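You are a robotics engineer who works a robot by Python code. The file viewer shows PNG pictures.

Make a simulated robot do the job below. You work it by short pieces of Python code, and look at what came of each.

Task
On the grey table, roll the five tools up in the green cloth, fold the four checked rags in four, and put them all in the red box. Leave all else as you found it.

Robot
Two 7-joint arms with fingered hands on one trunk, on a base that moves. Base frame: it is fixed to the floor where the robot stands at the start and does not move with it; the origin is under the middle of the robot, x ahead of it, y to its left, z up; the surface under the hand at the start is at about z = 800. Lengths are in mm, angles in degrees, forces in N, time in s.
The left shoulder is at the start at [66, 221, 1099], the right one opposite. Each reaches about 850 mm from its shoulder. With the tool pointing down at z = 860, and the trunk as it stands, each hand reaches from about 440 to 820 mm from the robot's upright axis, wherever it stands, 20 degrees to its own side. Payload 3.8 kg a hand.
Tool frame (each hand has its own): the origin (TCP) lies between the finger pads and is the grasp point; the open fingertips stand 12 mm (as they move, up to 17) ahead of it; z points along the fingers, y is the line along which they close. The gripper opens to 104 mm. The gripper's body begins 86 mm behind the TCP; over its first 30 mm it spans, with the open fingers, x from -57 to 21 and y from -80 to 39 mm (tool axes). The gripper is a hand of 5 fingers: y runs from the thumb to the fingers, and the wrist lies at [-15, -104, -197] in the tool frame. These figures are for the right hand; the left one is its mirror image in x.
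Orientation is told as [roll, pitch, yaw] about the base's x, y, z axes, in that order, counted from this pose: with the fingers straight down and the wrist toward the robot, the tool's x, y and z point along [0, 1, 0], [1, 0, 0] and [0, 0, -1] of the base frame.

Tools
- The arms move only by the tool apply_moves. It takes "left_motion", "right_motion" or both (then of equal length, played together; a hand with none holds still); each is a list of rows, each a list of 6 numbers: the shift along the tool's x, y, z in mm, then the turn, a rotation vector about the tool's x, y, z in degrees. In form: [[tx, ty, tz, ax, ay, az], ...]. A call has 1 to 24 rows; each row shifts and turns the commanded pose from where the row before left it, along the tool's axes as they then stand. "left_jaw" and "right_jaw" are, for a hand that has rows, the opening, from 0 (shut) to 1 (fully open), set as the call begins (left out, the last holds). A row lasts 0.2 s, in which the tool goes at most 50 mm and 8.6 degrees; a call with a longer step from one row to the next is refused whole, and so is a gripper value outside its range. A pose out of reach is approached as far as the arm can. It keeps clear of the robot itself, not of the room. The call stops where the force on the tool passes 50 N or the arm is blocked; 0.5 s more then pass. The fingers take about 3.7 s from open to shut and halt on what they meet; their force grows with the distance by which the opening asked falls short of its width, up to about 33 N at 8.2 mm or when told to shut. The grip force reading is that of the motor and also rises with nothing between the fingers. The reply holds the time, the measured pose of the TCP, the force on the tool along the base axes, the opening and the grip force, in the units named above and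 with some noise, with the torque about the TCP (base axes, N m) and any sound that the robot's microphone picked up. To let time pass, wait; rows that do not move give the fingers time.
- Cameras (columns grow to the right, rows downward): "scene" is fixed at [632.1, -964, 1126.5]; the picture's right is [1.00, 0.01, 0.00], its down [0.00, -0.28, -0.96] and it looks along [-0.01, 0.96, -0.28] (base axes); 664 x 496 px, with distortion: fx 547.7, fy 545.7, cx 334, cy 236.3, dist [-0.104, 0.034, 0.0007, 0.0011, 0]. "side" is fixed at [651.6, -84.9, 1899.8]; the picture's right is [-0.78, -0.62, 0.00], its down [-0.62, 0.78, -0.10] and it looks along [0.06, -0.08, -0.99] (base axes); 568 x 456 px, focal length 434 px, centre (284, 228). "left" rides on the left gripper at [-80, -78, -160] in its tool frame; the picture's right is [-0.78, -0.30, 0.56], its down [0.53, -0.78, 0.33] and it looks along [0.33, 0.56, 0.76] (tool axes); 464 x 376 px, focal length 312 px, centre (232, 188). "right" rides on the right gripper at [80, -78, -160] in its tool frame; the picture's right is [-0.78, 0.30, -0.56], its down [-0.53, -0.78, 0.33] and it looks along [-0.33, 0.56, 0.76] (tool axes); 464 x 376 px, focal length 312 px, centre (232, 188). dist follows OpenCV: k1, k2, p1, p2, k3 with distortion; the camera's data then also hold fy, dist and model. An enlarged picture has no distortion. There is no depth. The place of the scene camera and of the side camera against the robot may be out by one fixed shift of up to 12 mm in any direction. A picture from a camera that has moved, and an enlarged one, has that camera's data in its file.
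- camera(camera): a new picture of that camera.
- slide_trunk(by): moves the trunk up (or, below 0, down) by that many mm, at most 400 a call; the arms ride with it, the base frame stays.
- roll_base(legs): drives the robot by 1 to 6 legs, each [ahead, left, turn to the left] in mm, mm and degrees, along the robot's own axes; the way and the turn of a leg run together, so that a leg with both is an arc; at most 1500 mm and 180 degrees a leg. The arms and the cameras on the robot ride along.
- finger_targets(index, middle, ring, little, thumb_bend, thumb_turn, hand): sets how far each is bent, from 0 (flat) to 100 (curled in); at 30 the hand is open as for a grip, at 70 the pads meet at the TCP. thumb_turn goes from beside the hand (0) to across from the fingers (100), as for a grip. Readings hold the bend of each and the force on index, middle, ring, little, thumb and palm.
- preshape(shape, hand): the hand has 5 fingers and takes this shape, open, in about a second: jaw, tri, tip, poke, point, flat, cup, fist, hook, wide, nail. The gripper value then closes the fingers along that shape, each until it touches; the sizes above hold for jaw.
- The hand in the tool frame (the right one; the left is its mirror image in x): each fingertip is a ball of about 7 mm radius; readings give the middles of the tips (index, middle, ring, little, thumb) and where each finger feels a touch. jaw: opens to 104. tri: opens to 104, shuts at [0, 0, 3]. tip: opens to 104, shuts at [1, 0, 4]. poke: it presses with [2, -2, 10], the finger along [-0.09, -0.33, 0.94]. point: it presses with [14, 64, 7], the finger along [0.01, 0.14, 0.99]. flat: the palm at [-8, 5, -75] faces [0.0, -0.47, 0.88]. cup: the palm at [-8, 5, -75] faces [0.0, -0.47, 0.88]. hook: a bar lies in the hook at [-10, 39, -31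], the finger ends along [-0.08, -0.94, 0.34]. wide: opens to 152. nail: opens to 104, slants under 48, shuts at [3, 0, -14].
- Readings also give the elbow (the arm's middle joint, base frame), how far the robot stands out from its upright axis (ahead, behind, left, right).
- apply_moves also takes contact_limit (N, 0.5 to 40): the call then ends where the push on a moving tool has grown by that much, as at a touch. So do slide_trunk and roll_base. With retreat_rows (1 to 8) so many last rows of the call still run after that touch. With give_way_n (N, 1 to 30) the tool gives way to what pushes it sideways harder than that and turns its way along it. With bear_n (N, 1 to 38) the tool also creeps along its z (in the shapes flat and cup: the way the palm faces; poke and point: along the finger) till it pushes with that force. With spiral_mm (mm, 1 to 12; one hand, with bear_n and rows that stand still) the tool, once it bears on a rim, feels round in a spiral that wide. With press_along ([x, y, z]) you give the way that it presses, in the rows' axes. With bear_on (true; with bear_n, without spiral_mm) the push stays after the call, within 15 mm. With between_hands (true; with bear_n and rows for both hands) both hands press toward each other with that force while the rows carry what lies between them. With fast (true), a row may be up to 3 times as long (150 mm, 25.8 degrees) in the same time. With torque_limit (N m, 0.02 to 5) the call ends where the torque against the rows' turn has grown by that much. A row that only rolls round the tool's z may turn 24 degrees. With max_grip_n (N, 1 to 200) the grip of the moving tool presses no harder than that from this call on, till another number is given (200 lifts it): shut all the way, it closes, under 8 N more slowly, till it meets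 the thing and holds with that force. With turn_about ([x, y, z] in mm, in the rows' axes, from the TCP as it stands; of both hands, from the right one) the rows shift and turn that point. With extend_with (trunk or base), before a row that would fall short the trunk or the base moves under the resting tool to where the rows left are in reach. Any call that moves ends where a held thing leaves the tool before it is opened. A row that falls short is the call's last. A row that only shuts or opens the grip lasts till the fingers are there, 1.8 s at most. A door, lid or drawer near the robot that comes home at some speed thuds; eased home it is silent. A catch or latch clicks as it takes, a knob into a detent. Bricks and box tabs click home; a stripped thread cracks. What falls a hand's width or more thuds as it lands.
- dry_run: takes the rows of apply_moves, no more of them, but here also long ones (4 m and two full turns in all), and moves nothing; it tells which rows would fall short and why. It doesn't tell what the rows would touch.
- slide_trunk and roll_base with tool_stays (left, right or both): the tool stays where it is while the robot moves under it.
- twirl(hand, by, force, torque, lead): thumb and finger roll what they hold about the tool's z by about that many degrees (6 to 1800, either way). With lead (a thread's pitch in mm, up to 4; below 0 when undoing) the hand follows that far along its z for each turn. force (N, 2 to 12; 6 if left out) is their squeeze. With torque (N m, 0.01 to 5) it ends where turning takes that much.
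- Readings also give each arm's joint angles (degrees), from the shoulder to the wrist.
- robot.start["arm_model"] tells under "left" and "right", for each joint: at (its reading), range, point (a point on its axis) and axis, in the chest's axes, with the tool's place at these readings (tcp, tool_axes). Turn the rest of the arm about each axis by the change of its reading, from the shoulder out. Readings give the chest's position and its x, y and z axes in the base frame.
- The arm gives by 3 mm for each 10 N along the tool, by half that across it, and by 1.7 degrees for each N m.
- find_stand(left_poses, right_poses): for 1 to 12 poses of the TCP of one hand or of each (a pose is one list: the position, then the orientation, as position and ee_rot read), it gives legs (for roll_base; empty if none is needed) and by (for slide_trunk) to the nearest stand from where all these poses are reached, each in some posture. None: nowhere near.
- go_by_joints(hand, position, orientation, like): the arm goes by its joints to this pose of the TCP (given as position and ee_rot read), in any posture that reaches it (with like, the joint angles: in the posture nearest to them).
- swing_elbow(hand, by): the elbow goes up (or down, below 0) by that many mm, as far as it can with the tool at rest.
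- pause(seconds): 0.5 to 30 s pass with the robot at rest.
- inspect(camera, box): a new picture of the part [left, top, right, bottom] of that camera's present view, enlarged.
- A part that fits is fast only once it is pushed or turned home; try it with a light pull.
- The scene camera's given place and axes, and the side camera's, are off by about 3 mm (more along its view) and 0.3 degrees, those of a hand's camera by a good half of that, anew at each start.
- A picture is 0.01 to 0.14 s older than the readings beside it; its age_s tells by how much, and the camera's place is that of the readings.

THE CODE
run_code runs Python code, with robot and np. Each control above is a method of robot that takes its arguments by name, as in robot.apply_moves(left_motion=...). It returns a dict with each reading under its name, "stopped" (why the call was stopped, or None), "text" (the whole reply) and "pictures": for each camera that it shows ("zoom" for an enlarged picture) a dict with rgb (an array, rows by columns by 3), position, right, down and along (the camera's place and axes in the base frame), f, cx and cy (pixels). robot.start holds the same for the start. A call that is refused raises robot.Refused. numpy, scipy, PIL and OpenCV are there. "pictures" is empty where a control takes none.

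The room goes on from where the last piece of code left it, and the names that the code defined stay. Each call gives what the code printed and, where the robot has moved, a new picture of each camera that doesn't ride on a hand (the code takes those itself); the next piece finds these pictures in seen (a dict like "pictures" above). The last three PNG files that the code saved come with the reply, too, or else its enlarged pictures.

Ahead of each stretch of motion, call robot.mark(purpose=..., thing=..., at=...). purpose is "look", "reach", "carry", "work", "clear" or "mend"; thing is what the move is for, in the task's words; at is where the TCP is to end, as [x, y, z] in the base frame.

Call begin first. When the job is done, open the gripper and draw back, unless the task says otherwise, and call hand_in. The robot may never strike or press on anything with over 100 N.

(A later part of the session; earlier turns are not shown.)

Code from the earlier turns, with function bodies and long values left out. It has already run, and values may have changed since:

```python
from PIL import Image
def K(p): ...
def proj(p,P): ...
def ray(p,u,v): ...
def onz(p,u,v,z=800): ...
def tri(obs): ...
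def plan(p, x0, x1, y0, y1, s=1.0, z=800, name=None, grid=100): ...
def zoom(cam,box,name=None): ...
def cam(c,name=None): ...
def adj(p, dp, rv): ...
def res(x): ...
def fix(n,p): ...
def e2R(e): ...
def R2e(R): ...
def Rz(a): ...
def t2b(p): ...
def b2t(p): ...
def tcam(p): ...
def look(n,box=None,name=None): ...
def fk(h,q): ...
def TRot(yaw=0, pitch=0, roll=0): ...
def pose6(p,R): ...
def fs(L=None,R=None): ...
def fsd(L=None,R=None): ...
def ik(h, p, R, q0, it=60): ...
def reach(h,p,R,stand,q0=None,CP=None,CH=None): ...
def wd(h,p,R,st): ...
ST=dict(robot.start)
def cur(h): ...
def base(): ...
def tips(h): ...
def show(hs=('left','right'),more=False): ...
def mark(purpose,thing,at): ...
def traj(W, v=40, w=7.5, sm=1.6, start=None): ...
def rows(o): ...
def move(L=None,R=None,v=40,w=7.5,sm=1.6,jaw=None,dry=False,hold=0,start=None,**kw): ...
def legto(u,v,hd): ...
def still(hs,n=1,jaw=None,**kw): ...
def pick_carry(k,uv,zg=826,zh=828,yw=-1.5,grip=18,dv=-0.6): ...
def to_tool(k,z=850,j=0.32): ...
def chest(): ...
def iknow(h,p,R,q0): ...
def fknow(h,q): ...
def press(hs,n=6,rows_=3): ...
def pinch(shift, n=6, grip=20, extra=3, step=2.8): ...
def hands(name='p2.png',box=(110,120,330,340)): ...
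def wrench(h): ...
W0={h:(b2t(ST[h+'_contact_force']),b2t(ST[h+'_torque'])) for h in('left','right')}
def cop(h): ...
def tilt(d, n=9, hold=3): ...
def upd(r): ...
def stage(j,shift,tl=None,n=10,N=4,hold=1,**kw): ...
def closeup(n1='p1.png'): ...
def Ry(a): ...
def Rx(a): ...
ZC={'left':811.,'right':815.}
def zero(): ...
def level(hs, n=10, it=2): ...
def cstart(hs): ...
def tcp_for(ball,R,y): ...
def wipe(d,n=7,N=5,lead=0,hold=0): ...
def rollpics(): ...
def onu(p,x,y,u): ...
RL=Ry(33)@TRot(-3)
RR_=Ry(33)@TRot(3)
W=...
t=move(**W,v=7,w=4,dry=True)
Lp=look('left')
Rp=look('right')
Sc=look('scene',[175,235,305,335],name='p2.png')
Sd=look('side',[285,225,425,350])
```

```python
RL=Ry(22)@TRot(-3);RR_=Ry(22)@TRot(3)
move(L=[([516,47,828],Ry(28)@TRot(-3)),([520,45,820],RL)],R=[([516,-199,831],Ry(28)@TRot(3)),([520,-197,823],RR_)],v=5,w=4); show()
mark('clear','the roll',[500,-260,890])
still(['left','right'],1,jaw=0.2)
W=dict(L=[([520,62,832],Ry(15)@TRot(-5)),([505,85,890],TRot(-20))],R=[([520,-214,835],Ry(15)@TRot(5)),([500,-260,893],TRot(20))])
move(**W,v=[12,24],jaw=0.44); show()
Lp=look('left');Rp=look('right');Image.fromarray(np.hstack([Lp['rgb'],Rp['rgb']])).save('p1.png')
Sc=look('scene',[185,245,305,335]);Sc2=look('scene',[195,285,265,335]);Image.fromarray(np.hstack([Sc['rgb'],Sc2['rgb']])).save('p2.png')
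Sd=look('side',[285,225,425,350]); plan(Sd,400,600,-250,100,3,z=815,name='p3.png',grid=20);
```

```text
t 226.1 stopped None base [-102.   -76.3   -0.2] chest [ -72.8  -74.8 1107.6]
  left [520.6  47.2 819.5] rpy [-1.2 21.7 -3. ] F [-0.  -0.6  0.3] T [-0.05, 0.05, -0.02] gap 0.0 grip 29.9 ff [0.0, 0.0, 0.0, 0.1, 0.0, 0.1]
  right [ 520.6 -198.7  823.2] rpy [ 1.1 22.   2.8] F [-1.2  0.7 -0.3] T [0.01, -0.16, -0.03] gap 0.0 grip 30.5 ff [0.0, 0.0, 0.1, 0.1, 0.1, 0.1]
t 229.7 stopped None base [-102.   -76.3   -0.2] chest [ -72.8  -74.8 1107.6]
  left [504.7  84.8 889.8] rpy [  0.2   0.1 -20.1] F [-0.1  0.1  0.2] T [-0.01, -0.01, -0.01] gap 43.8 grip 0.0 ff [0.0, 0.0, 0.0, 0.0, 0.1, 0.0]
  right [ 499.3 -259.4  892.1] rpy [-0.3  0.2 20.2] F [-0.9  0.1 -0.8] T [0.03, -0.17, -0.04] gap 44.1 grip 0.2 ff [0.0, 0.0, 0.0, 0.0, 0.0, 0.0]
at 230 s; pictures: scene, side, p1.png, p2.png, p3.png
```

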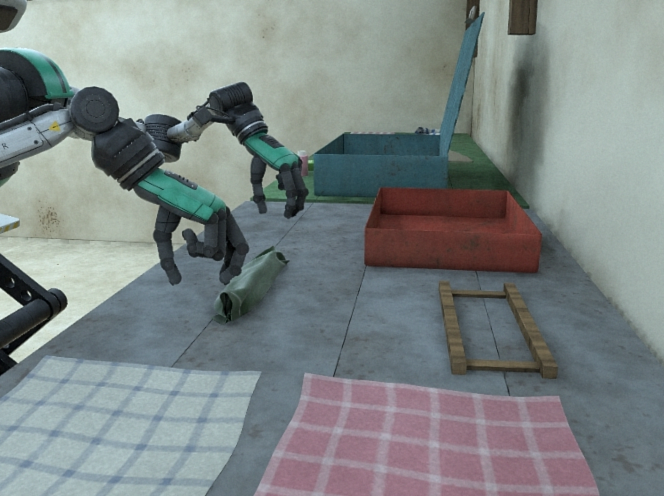

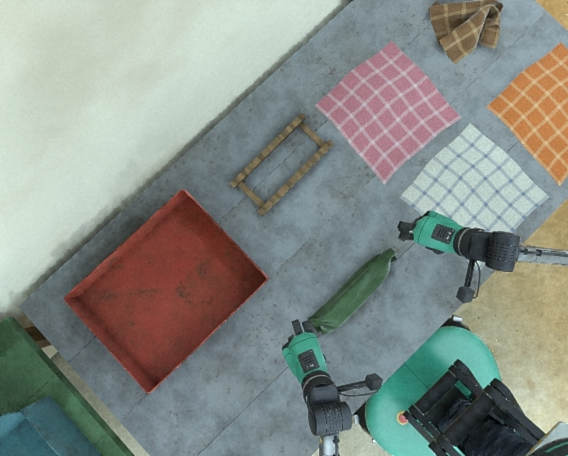

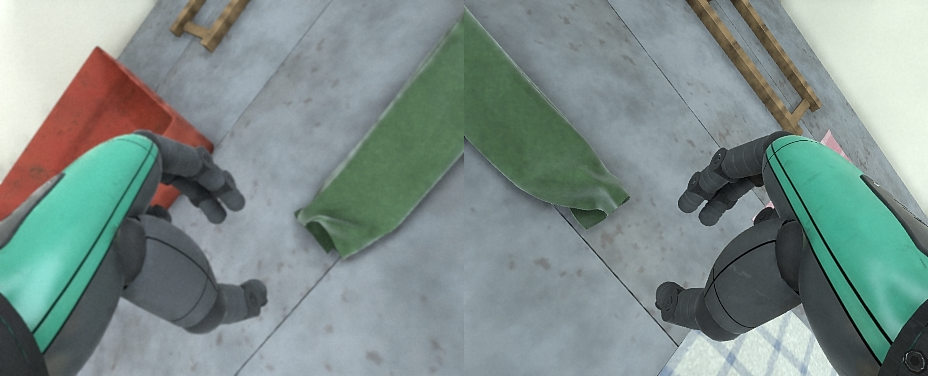

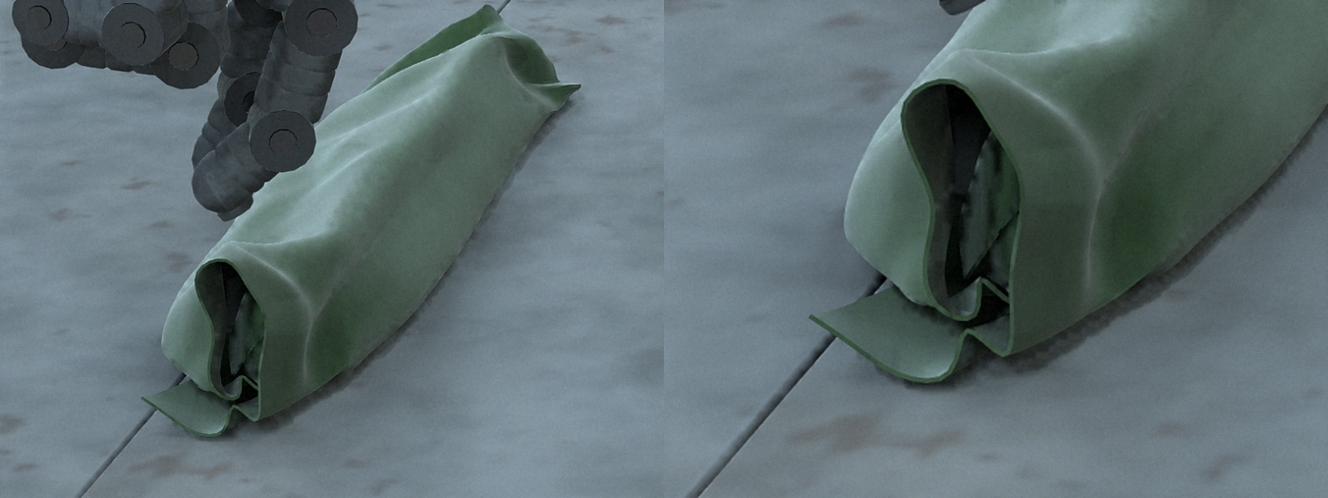

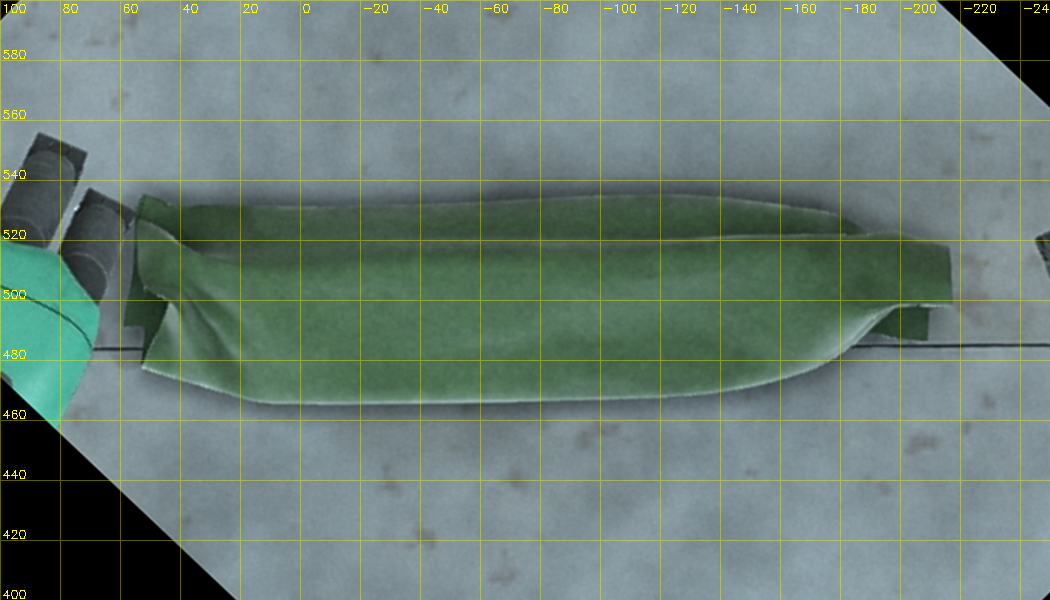

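```python
Sw=look('side',[385,105,560,285]); plan(Sw,300,640,-650,-290,2.5,z=803,name='p1.png',grid=20)
mark('reach','the white checked rag',[500,-650,890])
r=upd(robot.roll_base(legs=[legto(-95,-467,0)])); show()
Lp=look('left');Rp=look('right');Image.fromarray(np.hstack([Lp['rgb'],Rp['rgb']])).save('p2.png')
```

```text
t 232.6 stopped None base [ -92.3 -443.     0.2] chest [ -64.4 -443.4 1107.6]
  left [ 511.6 -277.8  889.9] rpy [  0.1   0.2 -19.5] F [-0.1  0.4  0.1] T [-0.06, -0.01, -0.03] gap 43.9 grip 0.1 ff [0.1, 0.0, 0.0, 0.0, 0.0, 0.1]
  right [ 509.9 -622.2  892.6] rpy [-0.2  0.3 20.7] F [-1.2 -0.3 -0.2] T [0.04, -0.15, -0.03] gap 44.1 grip 0.1 ff [0.1, 0.1, 0.0, 0.0, 0.0, 0.1]
at 233 s; pictures: scene, side, p1.png, p2.png
```

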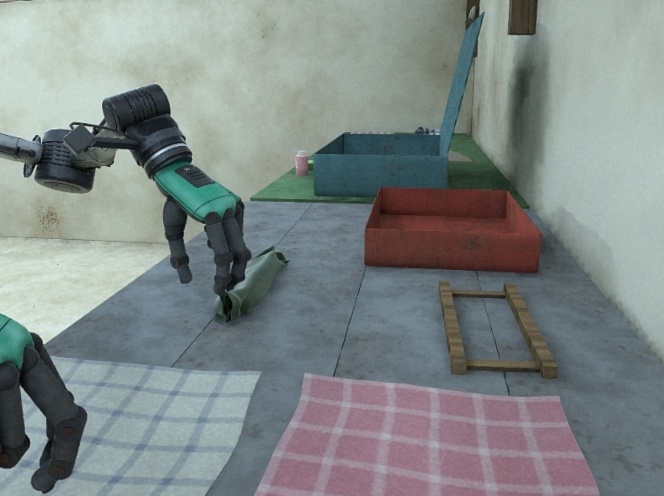

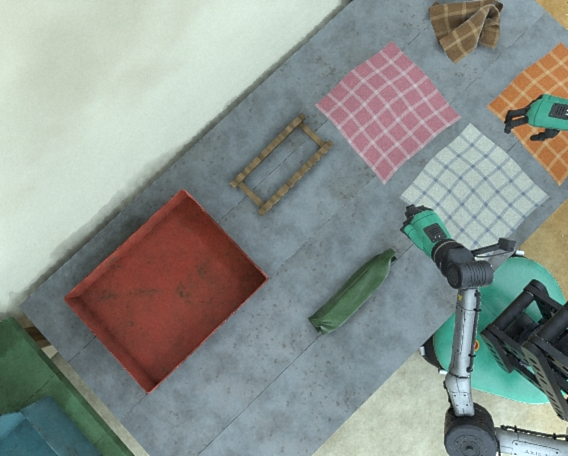

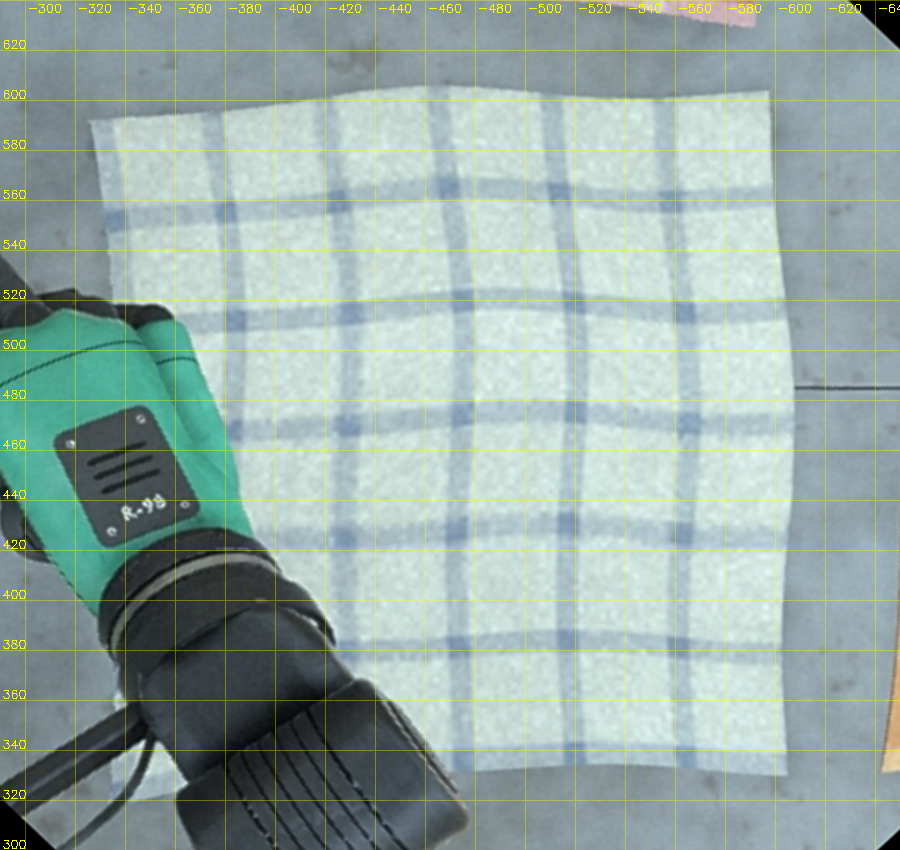

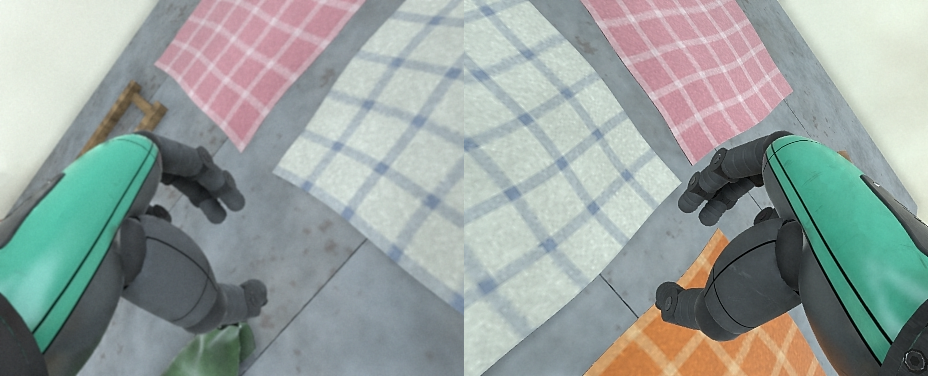

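```python
TILT={'left':-1.0,'right':-0.1}
def two(name='p3.png',u=(300,640),v=(-650,-290),z=803,s=2.5):
    Lp=look('left');Rp=look('right'); vm=(v[0]+v[1])/2
    Image.fromarray(np.hstack([plan(Lp,u[0],u[1],vm,v[1],s,z=z-2,grid=20),plan(Rp,u[0],u[1],v[0],vm,s,z=z+1,grid=20)])).save(name); return Lp,Rp
RL=TRot(-12+2,TILT['left']);RR_=TRot(12+2,TILT['right'])
pL=np.array([556.5,-361,ZC['left']+4]);pR=np.array([563,-567,ZC['right']+4])
move(L=[(pL+[-8,6,28],RL),(pL,RL),([465,-364,885],Ry(-12)@RL),([385,-367,822],Ry(-28)@RL)],R=[(pR+[-8,-6,28],RR_),(pR,RR_),([472,-570,889],Ry(-12)@RR_),([396,-573,826],Ry(-28)@RR_)],dry=True)
mark('reach','the white checked rag (far edge)',pR)
move(L=[(pL+[-8,6,28],RL),(pL,RL)],R=[(pR+[-8,-6,28],RR_),(pR,RR_)],v=[26,11],jaw=0.43); show(); zero()
two(u=(480,640)); print(tips('left')[[0,1,4]],tips('right')[[0,1,4]])
```

```text
11 rows: ['every row is in reach']
t 234.6 stopped None base [ -92.2 -442.7    0.2] chest [ -64.5 -442.3 1107.6]
  left [ 556.1 -360.1  815.4] rpy [ -0.2   1.1 -10.1] F [-0.1  0.4  0.2] T [-0.05, 0.0, -0.02] gap 43.9 grip 0.0 ff [0.0, 0.1, 0.0, 0.0, 0.0, 0.0]
  right [ 562.6 -565.6  818.7] rpy [-0.   0.2 14.1] F [-0.8  0.2  0.2] T [-0.02, -0.08, -0.04] gap 44.1 grip 0.1 ff [0.1, 0.1, 0.1, 0.1, 0.1, 0.0]
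[[ 584.2 -372.8  811. ]
 [ 587.1 -356.8  811.2]
 [ 525.6 -354.4  813.3]] [[ 589.3 -550.2  814.2]
 [ 594.  -567.3  814.4]
 [ 532.3 -573.5  815.6]]
at 235 s; pictures: scene, side, p3.png
```

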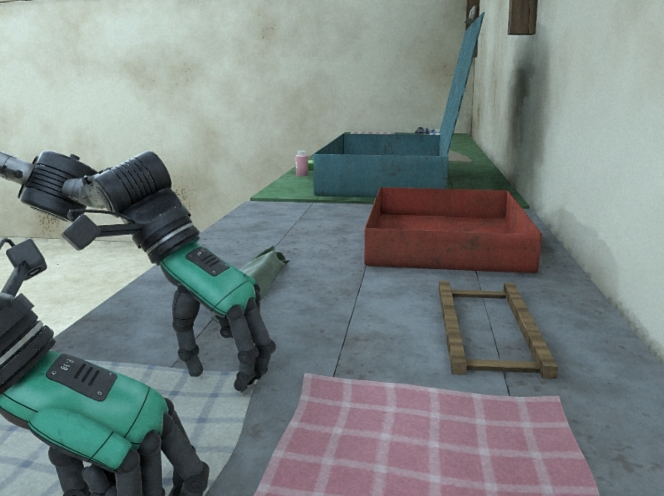

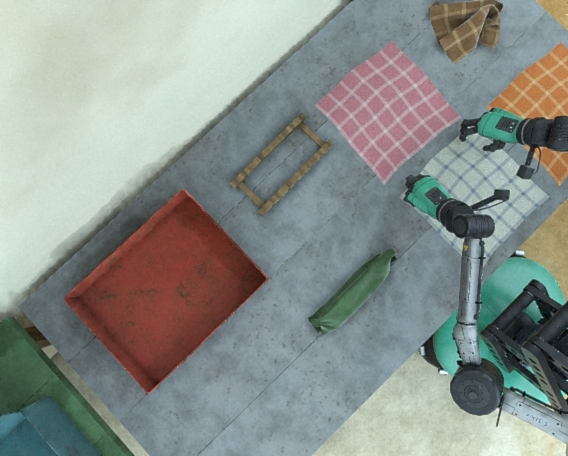

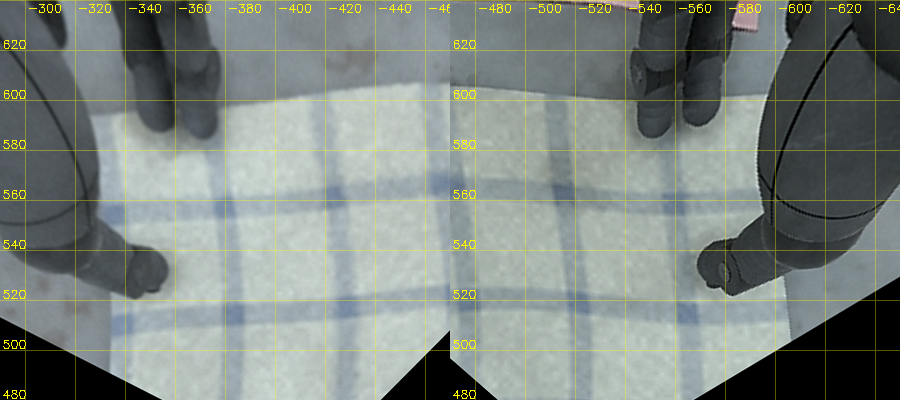

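```python
def trim(h,want=10):
    F,c=cop(h); half=(ST[h+'_fingertips'][0][1]-ST[h+'_fingertips'][4][1])/2
    d=float((np.clip(c[1],-half,half)-want)*F/1000*1.7)
    if abs(c[1])>0.85*half: d+=np.sign(c[1])*0.35
    print('  press',h,F,c,'z',cur(h)[0][2].round(1),'ff',ST[h+'_finger forces'],'trim',round(d,2)); return d
def grab(shift,n=10,j1=0.24,grip=20,N=4):
    hs=list(shift); press(hs,n-1,4)
    d={h:trim(h) for h in hs}
    stage(j1,shift,d,n=n,N=N,hold=0)
    stage(0,{h:[0,0,0] for h in hs},n=7,N=2,hold=2,max_grip_n=grip)
    return d
mark('work','the white checked rag (pinch far edge)',[553,-566,814])
d=grab({'left':[-10,0,0],'right':[-10,0,0]})
closeup(); two(u=(480,640)); Sc=look('scene',[130,330,330,480],name='p2.png')
```

```text
press left 8.2 [ 7. 22.] z 810.4 ff [0.1, 0.0, 0.0, 0.0, 0.0, 0.0] trim 0.17
  press right 8.6 [ 2. 13.] z 814.7 ff [0.0, 0.0, 0.0, 0.0, 0.0, 0.0] trim 0.04
STOPPED: stopped in row 4 (left hand): the held thing left the tool; the commanded pose is now the measured one
t 237.6 stopped stopped in row 4 (left hand): the held thing left the tool; the commanded pose is now the measured one base [ -92.3 -442.7    0.2] chest [ -65.6 -442.3 1107.3]
  left [ 547.5 -362.5  811.3] rpy [ -0.3   0.1 -10.3] F [-1.7  0.3  6.5] T [-0.07, -0.1, -0.03] gap 23.1 grip 0.1 ff [0.0, 0.1, 0.1, 0.1, 0.0, 0.1]
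  right [ 552.8 -563.1  813.9] rpy [ 0.3 -0.7 14.3] F [-0.9  0.4  1.8] T [0.05, -0.11, -0.01] gap 14.0 grip 14.8 ff [0.0, 0.1, 0.1, 0.0, 0.0, 0.0]
left (np.float64(6.3), array([ 1., 17.])) None [[-9.4, 20.4, 5.3], [8.1, 20.1, 4.6], [1.8, -23.7, 2.6]]
right (np.float64(1.6), array([35., 29.])) None [[9.1, 11.5, 2.5], [-9.2, 10.0, 2.2], [1.8, -2.9, -1.5]]
t 240.5 stopped None base [ -92.2 -442.7    0.2] chest [ -66.  -442.2 1107.5]
  left [ 547.2 -362.9  810.8] rpy [ -0.3   0.2 -10.2] F [ 0.1 -1.6  6.1] T [-0.02, 0.03, 0.01] gap 0.0 grip 19.6 ff [0.0, 0.0, 0.0, 0.1, 0.0, 0.0]
  right [ 553.8 -563.   814.4] rpy [ 0.4 -1.  14.4] F [-0.5  1.3  7.5] T [0.06, -0.12, -0.02] gap 6.5 grip 20.0 ff [0.1, 0.0, 0.0, 0.0, 0.0, 0.0]
left (np.float64(5.9), array([ 4., -5.])) None [[-9.6, 0.5, 4.1], [8.7, 2.9, 4.1], [-0.5, -7.1, 3.7]]
right (np.float64(7.3), array([9., 8.])) None [[8.4, 10.4, 2.5], [-8.8, 7.8, 2.9], [0.8, -5.0, 1.1]]
at 240 s; pictures: scene, side, p1.png, p3.png, p2.png
```

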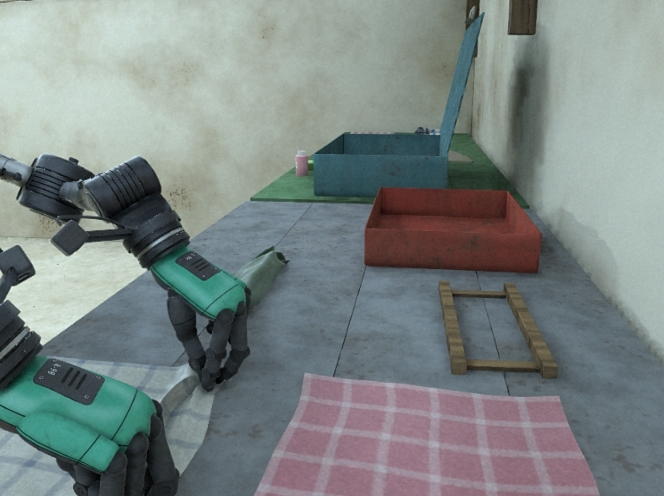

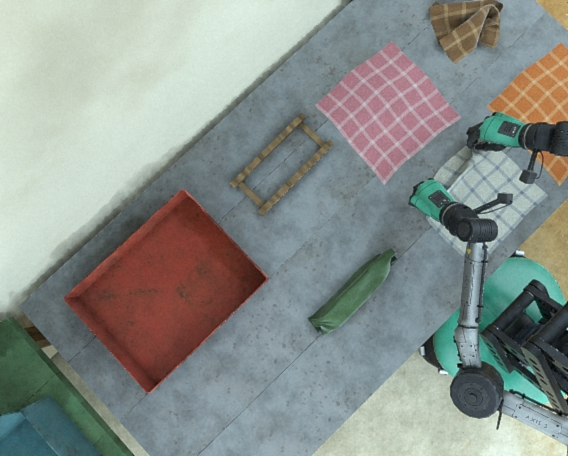

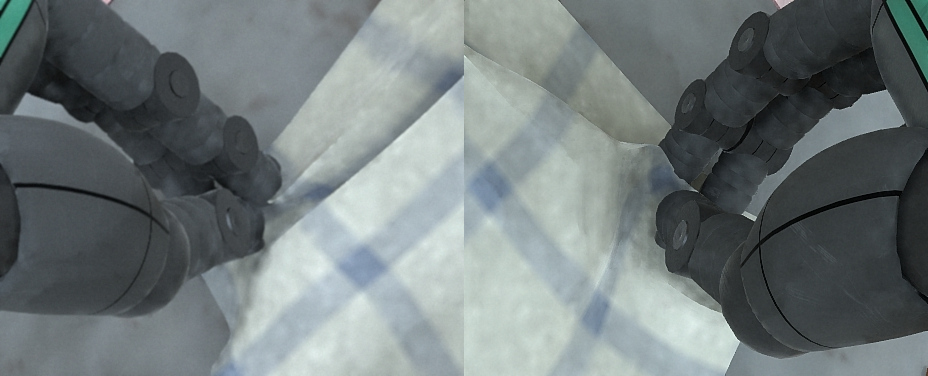

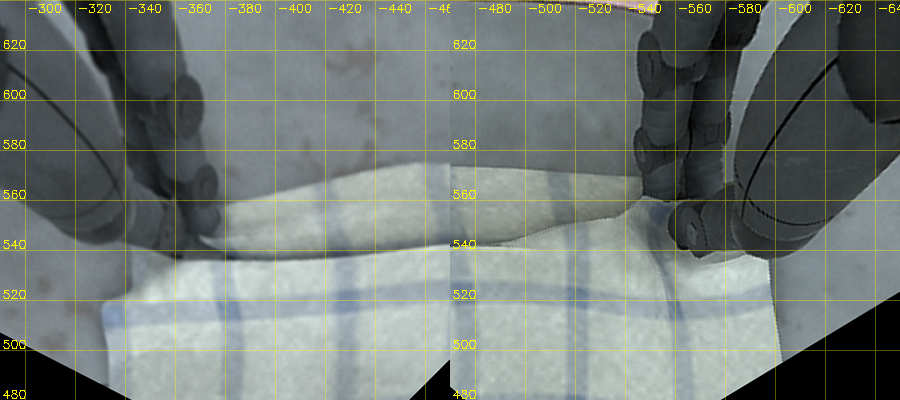

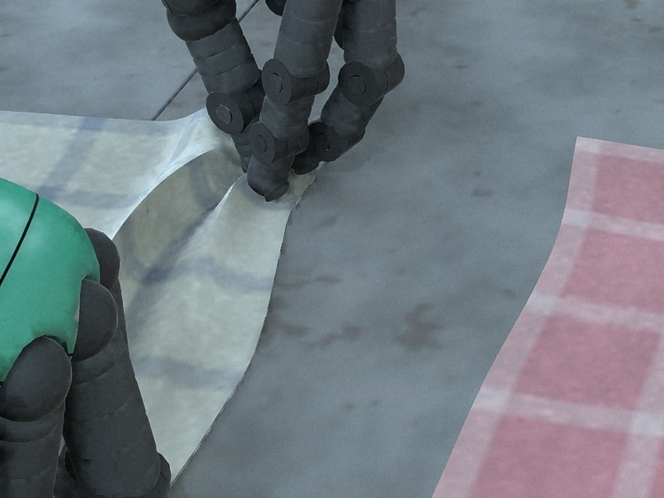

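```python
mark('work','fold the white rag',[535,-564,832])
move(L=[(cur('left')[0]+[-12,0,16],None)],R=[(cur('right')[0]+[-12,0,16],None)],v=8,start=cstart(['left','right'])); show()
print(np.array(ST['left_fingertips'])[[0,1,4]].tolist())
closeup(); two(u=(460,620)); Sc=look('scene',[130,320,270,425],name='p2.png')
```

```text
t 242.0 stopped None base [ -92.2 -442.7    0.2] chest [ -64.1 -442.5 1107.4]
  left [ 535.6 -361.8  826.3] rpy [ -0.3   0.5 -10.1] F [ 0.4 -1.4  0.2] T [-0.05, 0.03, -0.01] gap 0.0 grip 20.0 ff [0.1, 0.0, 0.1, 0.0, 0.1, 0.0]
  right [ 542.2 -563.1  830.8] rpy [ 0.2 -0.5 14.3] F [-0.9  1.7 -0.4] T [0.02, -0.1, -0.02] gap 6.2 grip 20.1 ff [0.0, 0.0, 0.1, 0.0, 0.1, 0.1]
[[-9.6, 0.5, 4.1], [8.7, 2.9, 4.1], [0.2, -6.0, 3.4]]
at 242 s; pictures: scene, side, p1.png, p3.png, p2.png
```

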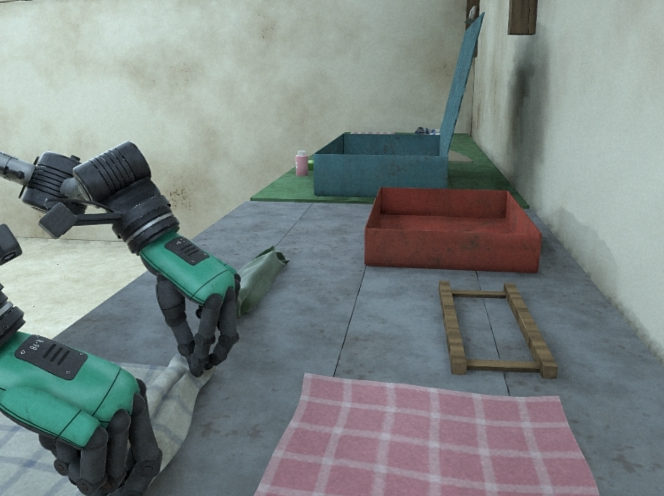

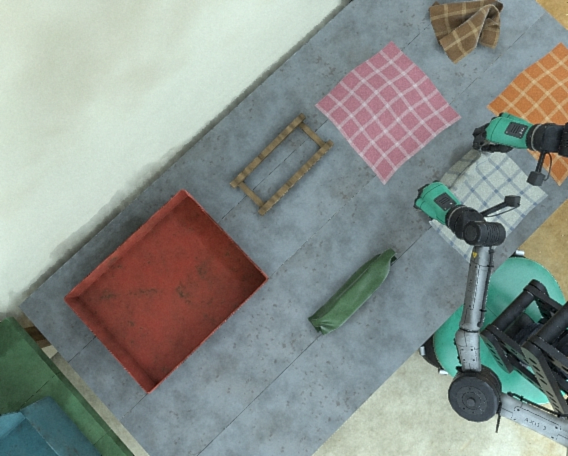

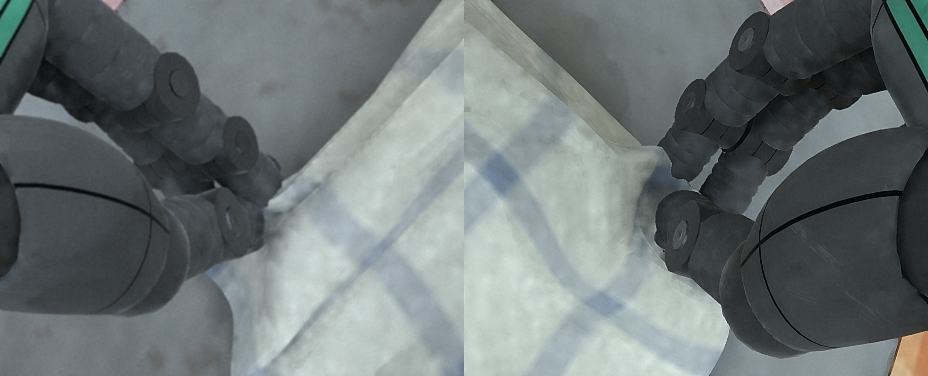

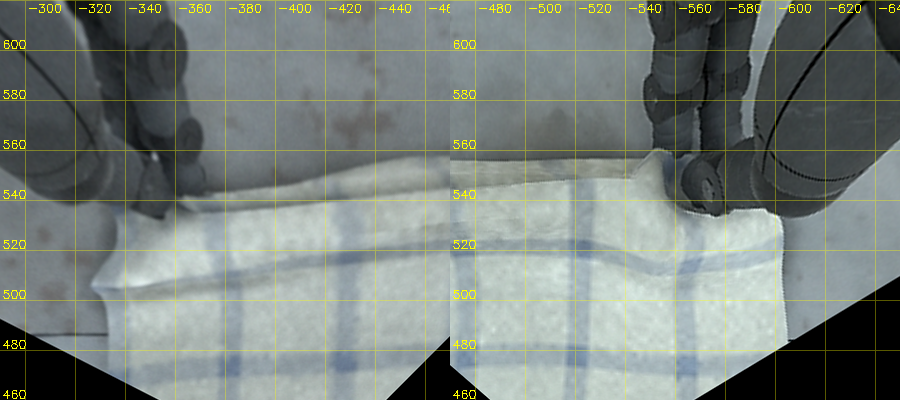

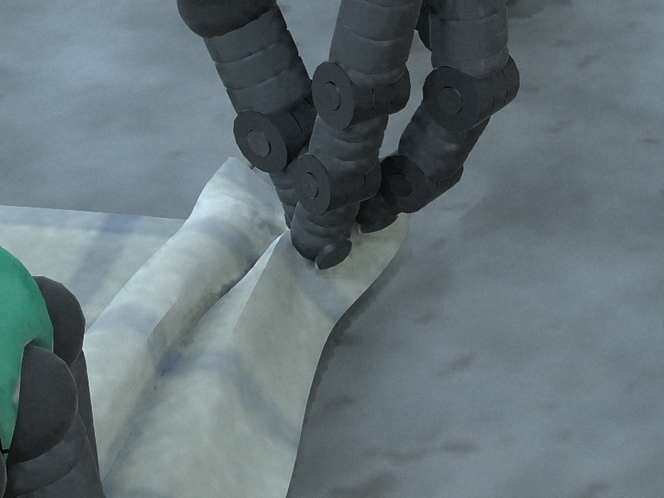

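```python
mark('work','fold the white rag',[398,-572,828])
W=dict(L=[([490,-363,878],Ry(-5)@RL),([450,-364,896],Ry(-8)@RL),([405,-366,866],Ry(-14)@RL),([364,-367,826],Ry(-18)@RL)],
       R=[([500,-566,868],Ry(-6)@RR_),([465,-568,882],Ry(-12)@RR_),([430,-570,860],Ry(-20)@RR_),([400,-572,830],Ry(-27)@RR_)])
t=move(**W,v=20,dry=True)
if 'short' not in t: move(**W,v=20); show()
Lp,Rp=two(u=(280,520)); Image.fromarray(np.hstack([Lp['rgb'],Rp['rgb']])).save('p1.png')
Sw=look('side',[385,105,560,285]); plan(Sw,280,560,-650,-290,2.5,z=806,name='p2.png',grid=20);
```

```text
13 rows: ['every row is in reach']
t 245.3 stopped None base [ -92.2 -442.7    0.2] chest [ -64.2 -442.5 1107.5]
  left [ 364.2 -367.6  827.4] rpy [  3.1 -16.8 -10.3] F [ 0.4 -3.5  0.7] T [-0.08, -0.01, 0.01] gap 0.0 grip 20.3 ff [0.0, 0.0, 0.1, 0.0, 0.0, 0.0]
  right [ 398.9 -570.8  830.3] rpy [ -6.8 -25.9  15.8] F [-1.1  4.3 -0.2] T [0.0, -0.01, -0.04] gap 1.8 grip 19.8 ff [0.0, 0.1, 0.1, 0.0, 0.0, 0.0]
at 246 s; pictures: scene, side, p3.png, p1.png, p2.png
```

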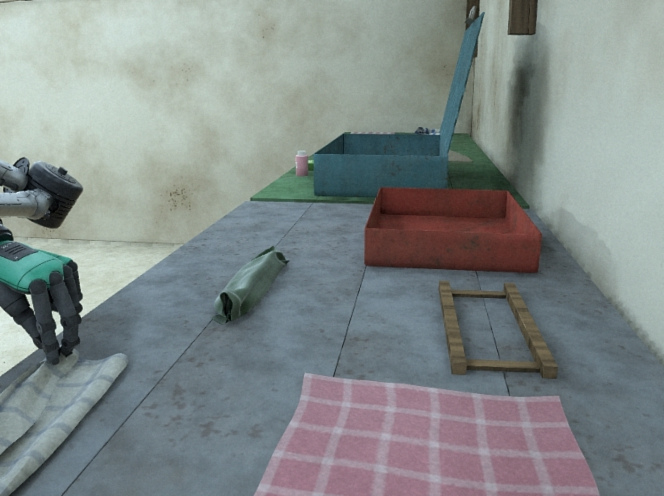

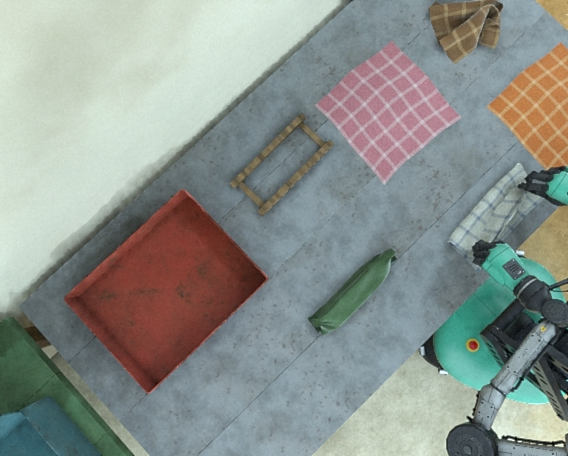

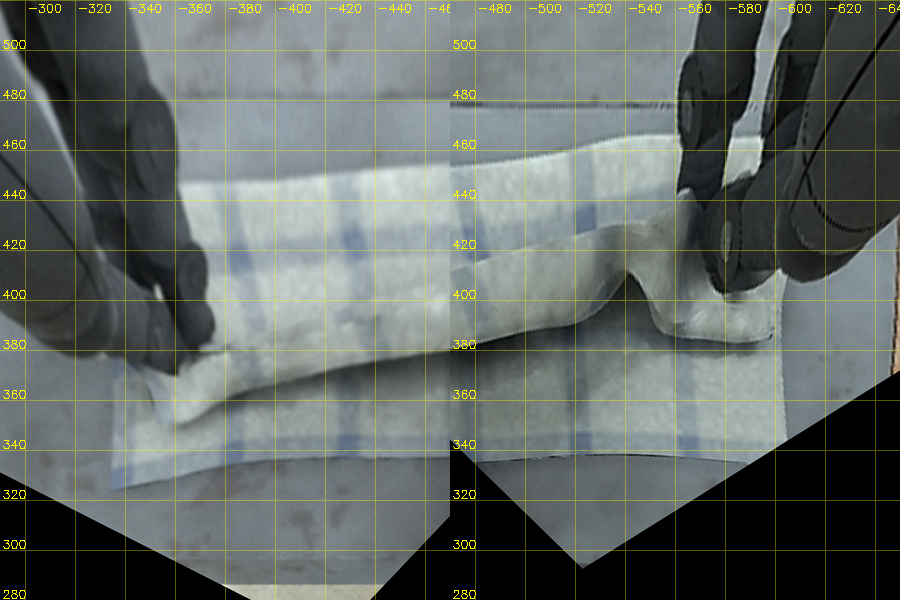

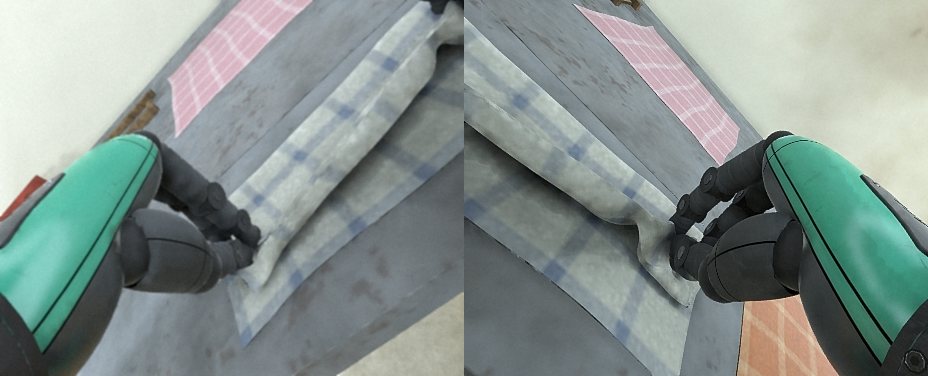

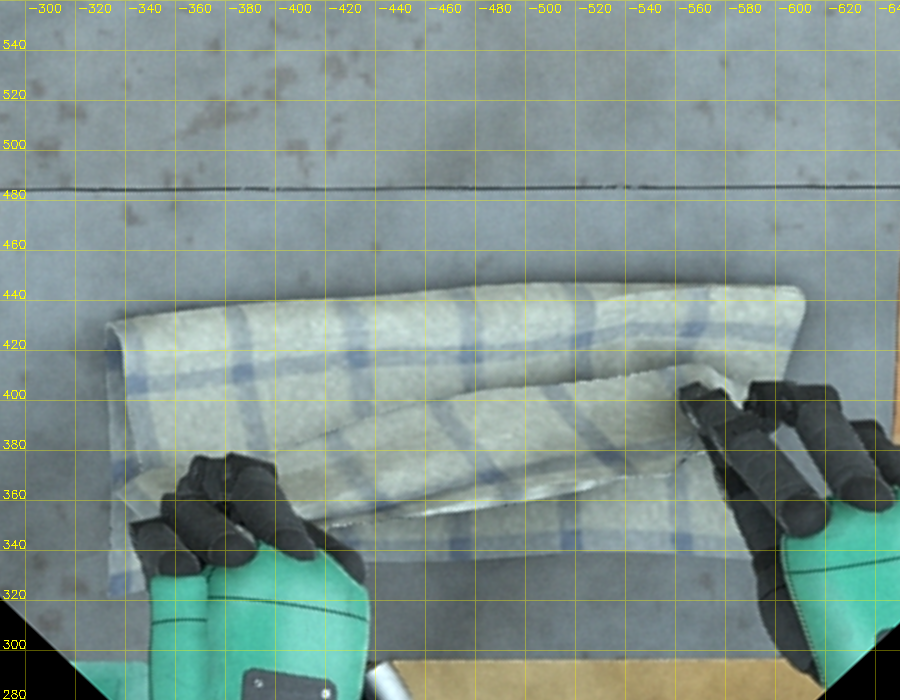

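```python
mark('mend','fold the white rag',[432,-570,832])
W=dict(L=[([425,-367,886],Ry(-15)@RL),([478,-366,870],Ry(-20)@RL),([445,-367,858],Ry(-30)@RL),([402,-369,830],Ry(-36)@RL)],
       R=[([444,-568,874],Ry(-22)@RR_),([492,-566,856],Ry(-25)@RR_),([465,-567,850],Ry(-33)@RR_),([432,-569,832],Ry(-40)@RR_)])
t=move(**W,v=18,dry=True)
if 'short' not in t: move(**W,v=18); show()
Lp,Rp=two(u=(280,520)); Image.fromarray(np.hstack([Lp['rgb'],Rp['rgb']])).save('p1.png')
Sw=look('side',[385,105,560,285]); plan(Sw,280,560,-650,-290,2.5,z=806,name='p2.png',grid=20); Sc=look('scene',[0,300,220,465],name='p3.png')
```

```text
15 rows: ['every row is in reach']
t 249.2 stopped None base [ -92.2 -442.7    0.2] chest [ -64.1 -442.5 1107.4]
  left [ 401.9 -368.7  828.5] rpy [  7.2 -34.  -12.5] F [-0.4 -0.5  0.9] T [-0.09, 0.07, -0.1] gap 0.0 grip 20.3 ff [0.0, 0.1, 0.0, 0.0, 0.0, 0.1]
  right [ 432.3 -570.2  831.7] rpy [-11.6 -38.6  17.9] F [-1.1  2.6  0. ] T [-0.05, -0.04, -0.14] gap 0.5 grip 20.3 ff [0.0, 0.0, 0.1, 0.1, 0.0, 0.1]
at 249 s; pictures: scene, side, p1.png, p2.png, p3.png
```

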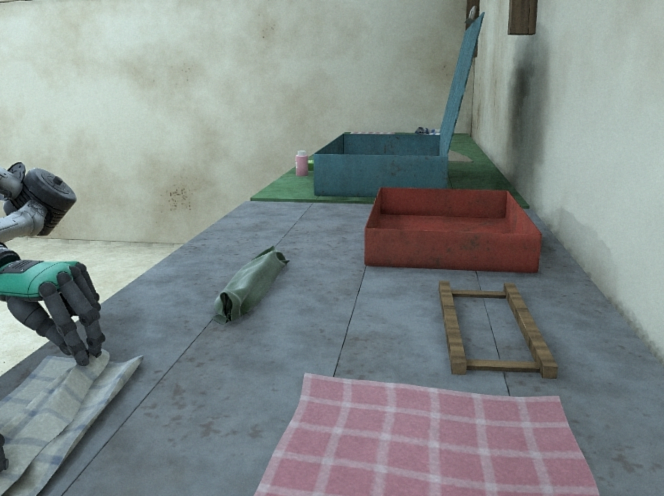

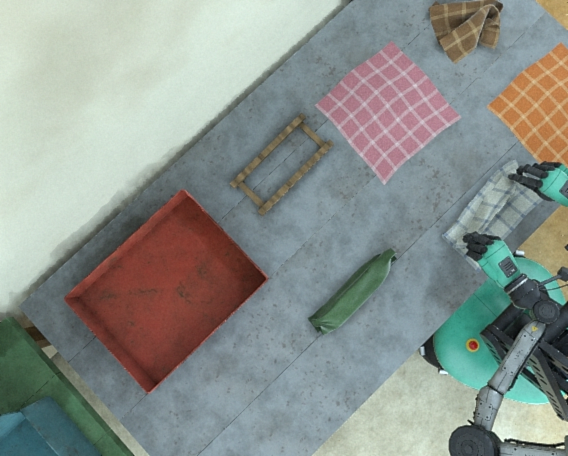

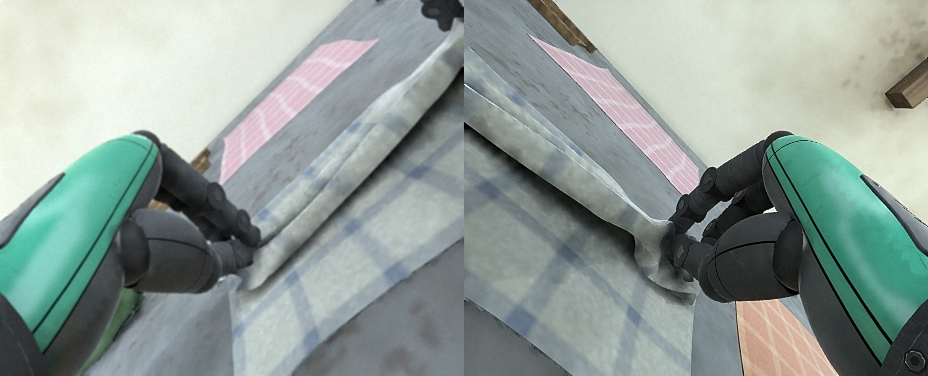

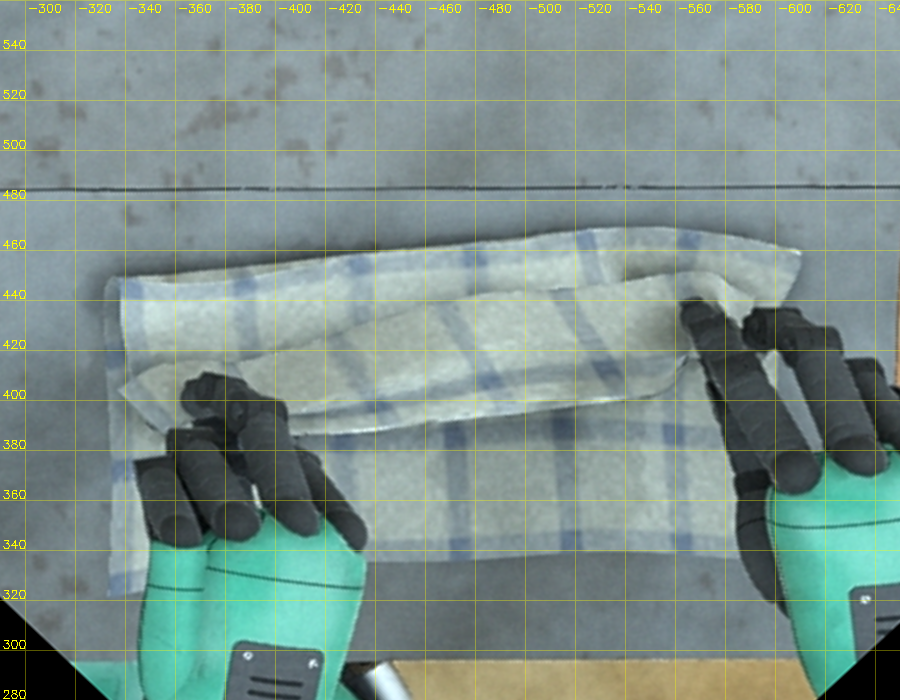

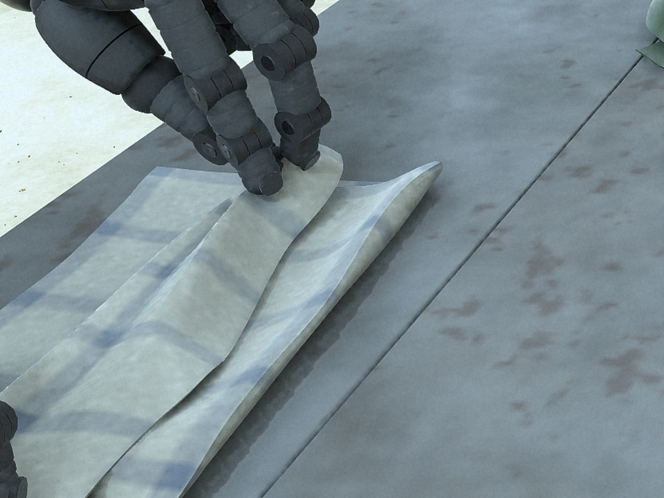

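```python
mark('clear','the white checked rag',[400,-585,890])
still(['left','right'],1,jaw=0.26)
W=dict(L=[([372,-366,836],Ry(-22)@RL),([385,-335,890],TRot(-20))],R=[([400,-572,840],Ry(-26)@RR_),([395,-590,893],TRot(25))])
move(**W,v=[12,20],jaw=0.43); show()
Lp,Rp=two(u=(280,520)); Image.fromarray(np.hstack([Lp['rgb'],Rp['rgb']])).save('p1.png')
Sw=look('side',[385,105,560,285]); plan(Sw,280,560,-650,-290,2.5,z=806,name='p2.png',grid=20); Sc=look('scene',[0,300,220,465],name='p3.png')
```

```text
t 253.3 stopped None base [ -92.2 -442.7    0.2] chest [ -64.  -442.5 1107.1]
  left [ 385.2 -335.3  889.2] rpy [  0.2  -0.1 -20. ] F [-0.   0.3  0.3] T [-0.03, 0.01, -0.01] gap 44.1 grip 0.1 ff [0.0, 0.1, 0.1, 0.0, 0.0, 0.1]
  right [ 395.9 -589.9  893.5] rpy [-0.1 -0.1 25. ] F [-0.7  0.1 -0.7] T [0.03, -0.14, -0.04] gap 43.9 grip 0.1 ff [0.1, 0.0, 0.1, 0.0, 0.0, 0.1]
at 253 s; pictures: scene, side, p1.png, p2.png, p3.png
```

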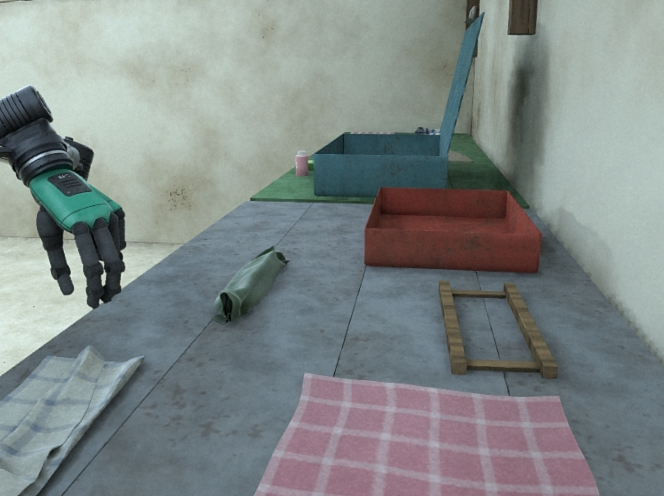

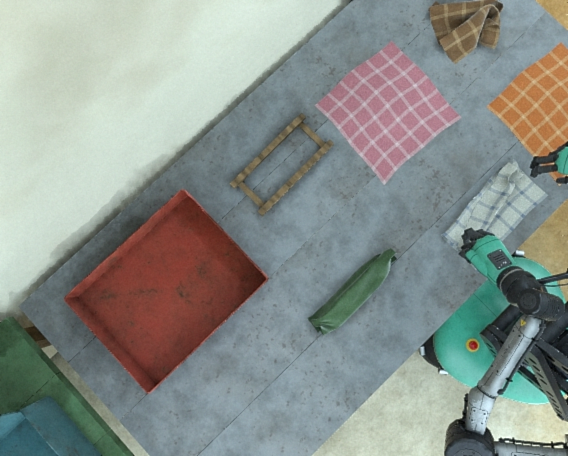

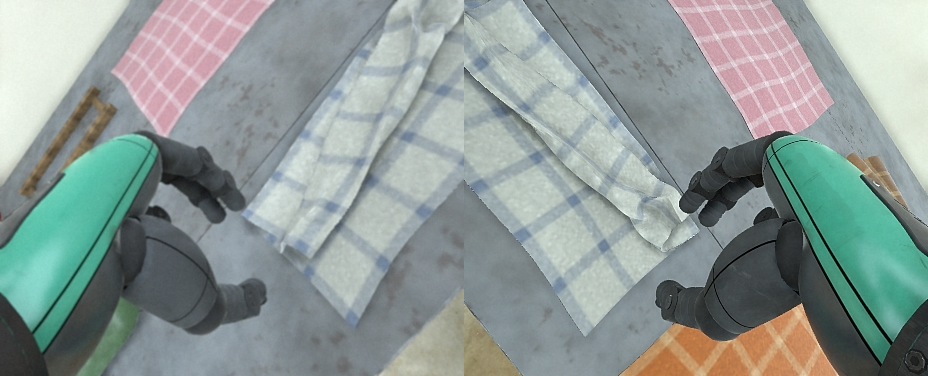

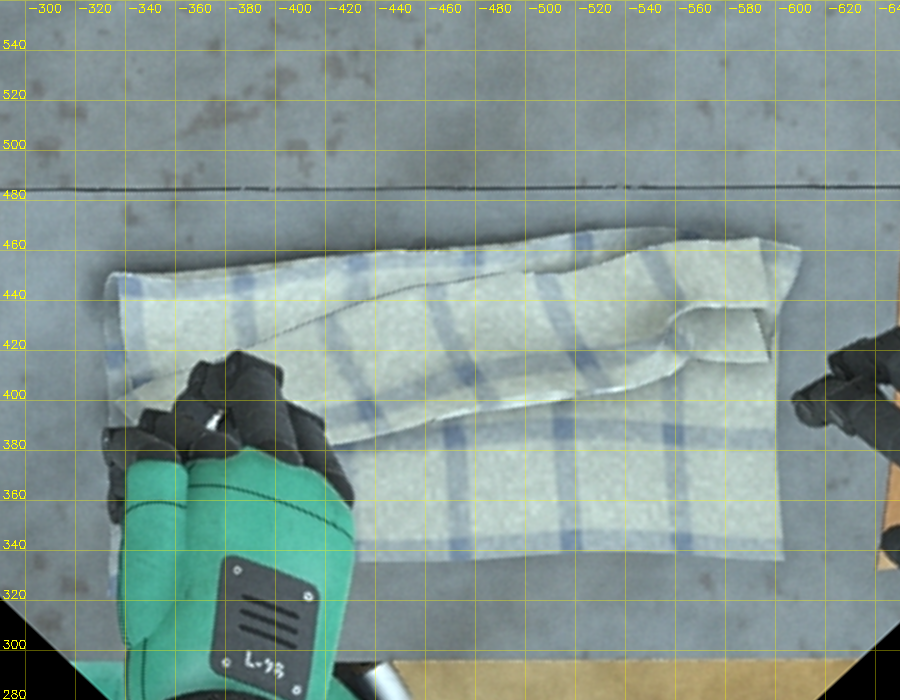

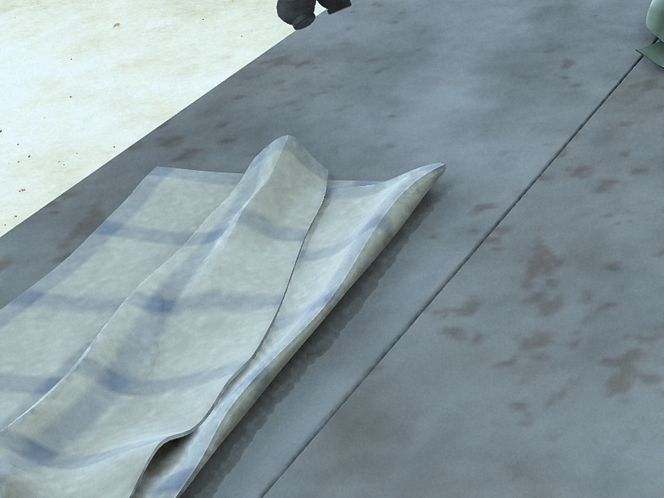

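```python
mark('mend','the white checked rag (near corners)',[363,-578,815])
RL=TRot(-43,-0.6);RR_=TRot(45,0.1)
pL=np.array([348,-360,ZC['left']+4]);pR=np.array([362,-578,ZC['right']+4])
W=dict(L=[(pL+[3,3,25],RL),(pL,RL)],R=[(pR+[3,-2,25],RR_),(pR,RR_)])
move(L=W['L']+[([450,-362,960],RL),([575,-362,1055],RL),([365,-362,820],RL)],R=W['R']+[([460,-576,964],RR_),([585,-576,1059],RR_),([375,-576,824],RR_)],dry=True)
move(**W,v=[22,10],jaw=0.31); show(); zero()
two(u=(290,440)); print(tips('left')[[0,1,4]],tips('right')[[0,1,4]])
```

```text
22 rows: ['every row is in reach']
t 255.5 stopped None base [ -92.2 -442.7    0.2] chest [ -64.1 -442.5 1107.1]
  left [ 348.  -360.2  814.9] rpy [  0.2   0.4 -42.7] F [0.1 0.2 0.5] T [-0.01, 0.03, -0.01] gap 32.0 grip 0.1 ff [0.0, 0.0, 0.0, 0.0, 0.0, 0.0]
  right [ 361.4 -578.2  818.4] rpy [ 0.   0.2 44.9] F [-0.9  0.4 -0.3] T [-0.02, -0.11, -0.07] gap 33.5 grip 0.1 ff [0.0, 0.1, 0.1, 0.1, 0.0, 0.1]
[[ 358.4 -382.2  810.7]
 [ 370.8 -369.   810.3]
 [ 330.5 -343.9  812.6]] [[ 371.5 -556.2  812.8]
 [ 383.1 -568.   814.5]
 [ 344.1 -594.6  816. ]]
at 256 s; pictures: scene, side, p3.png
```

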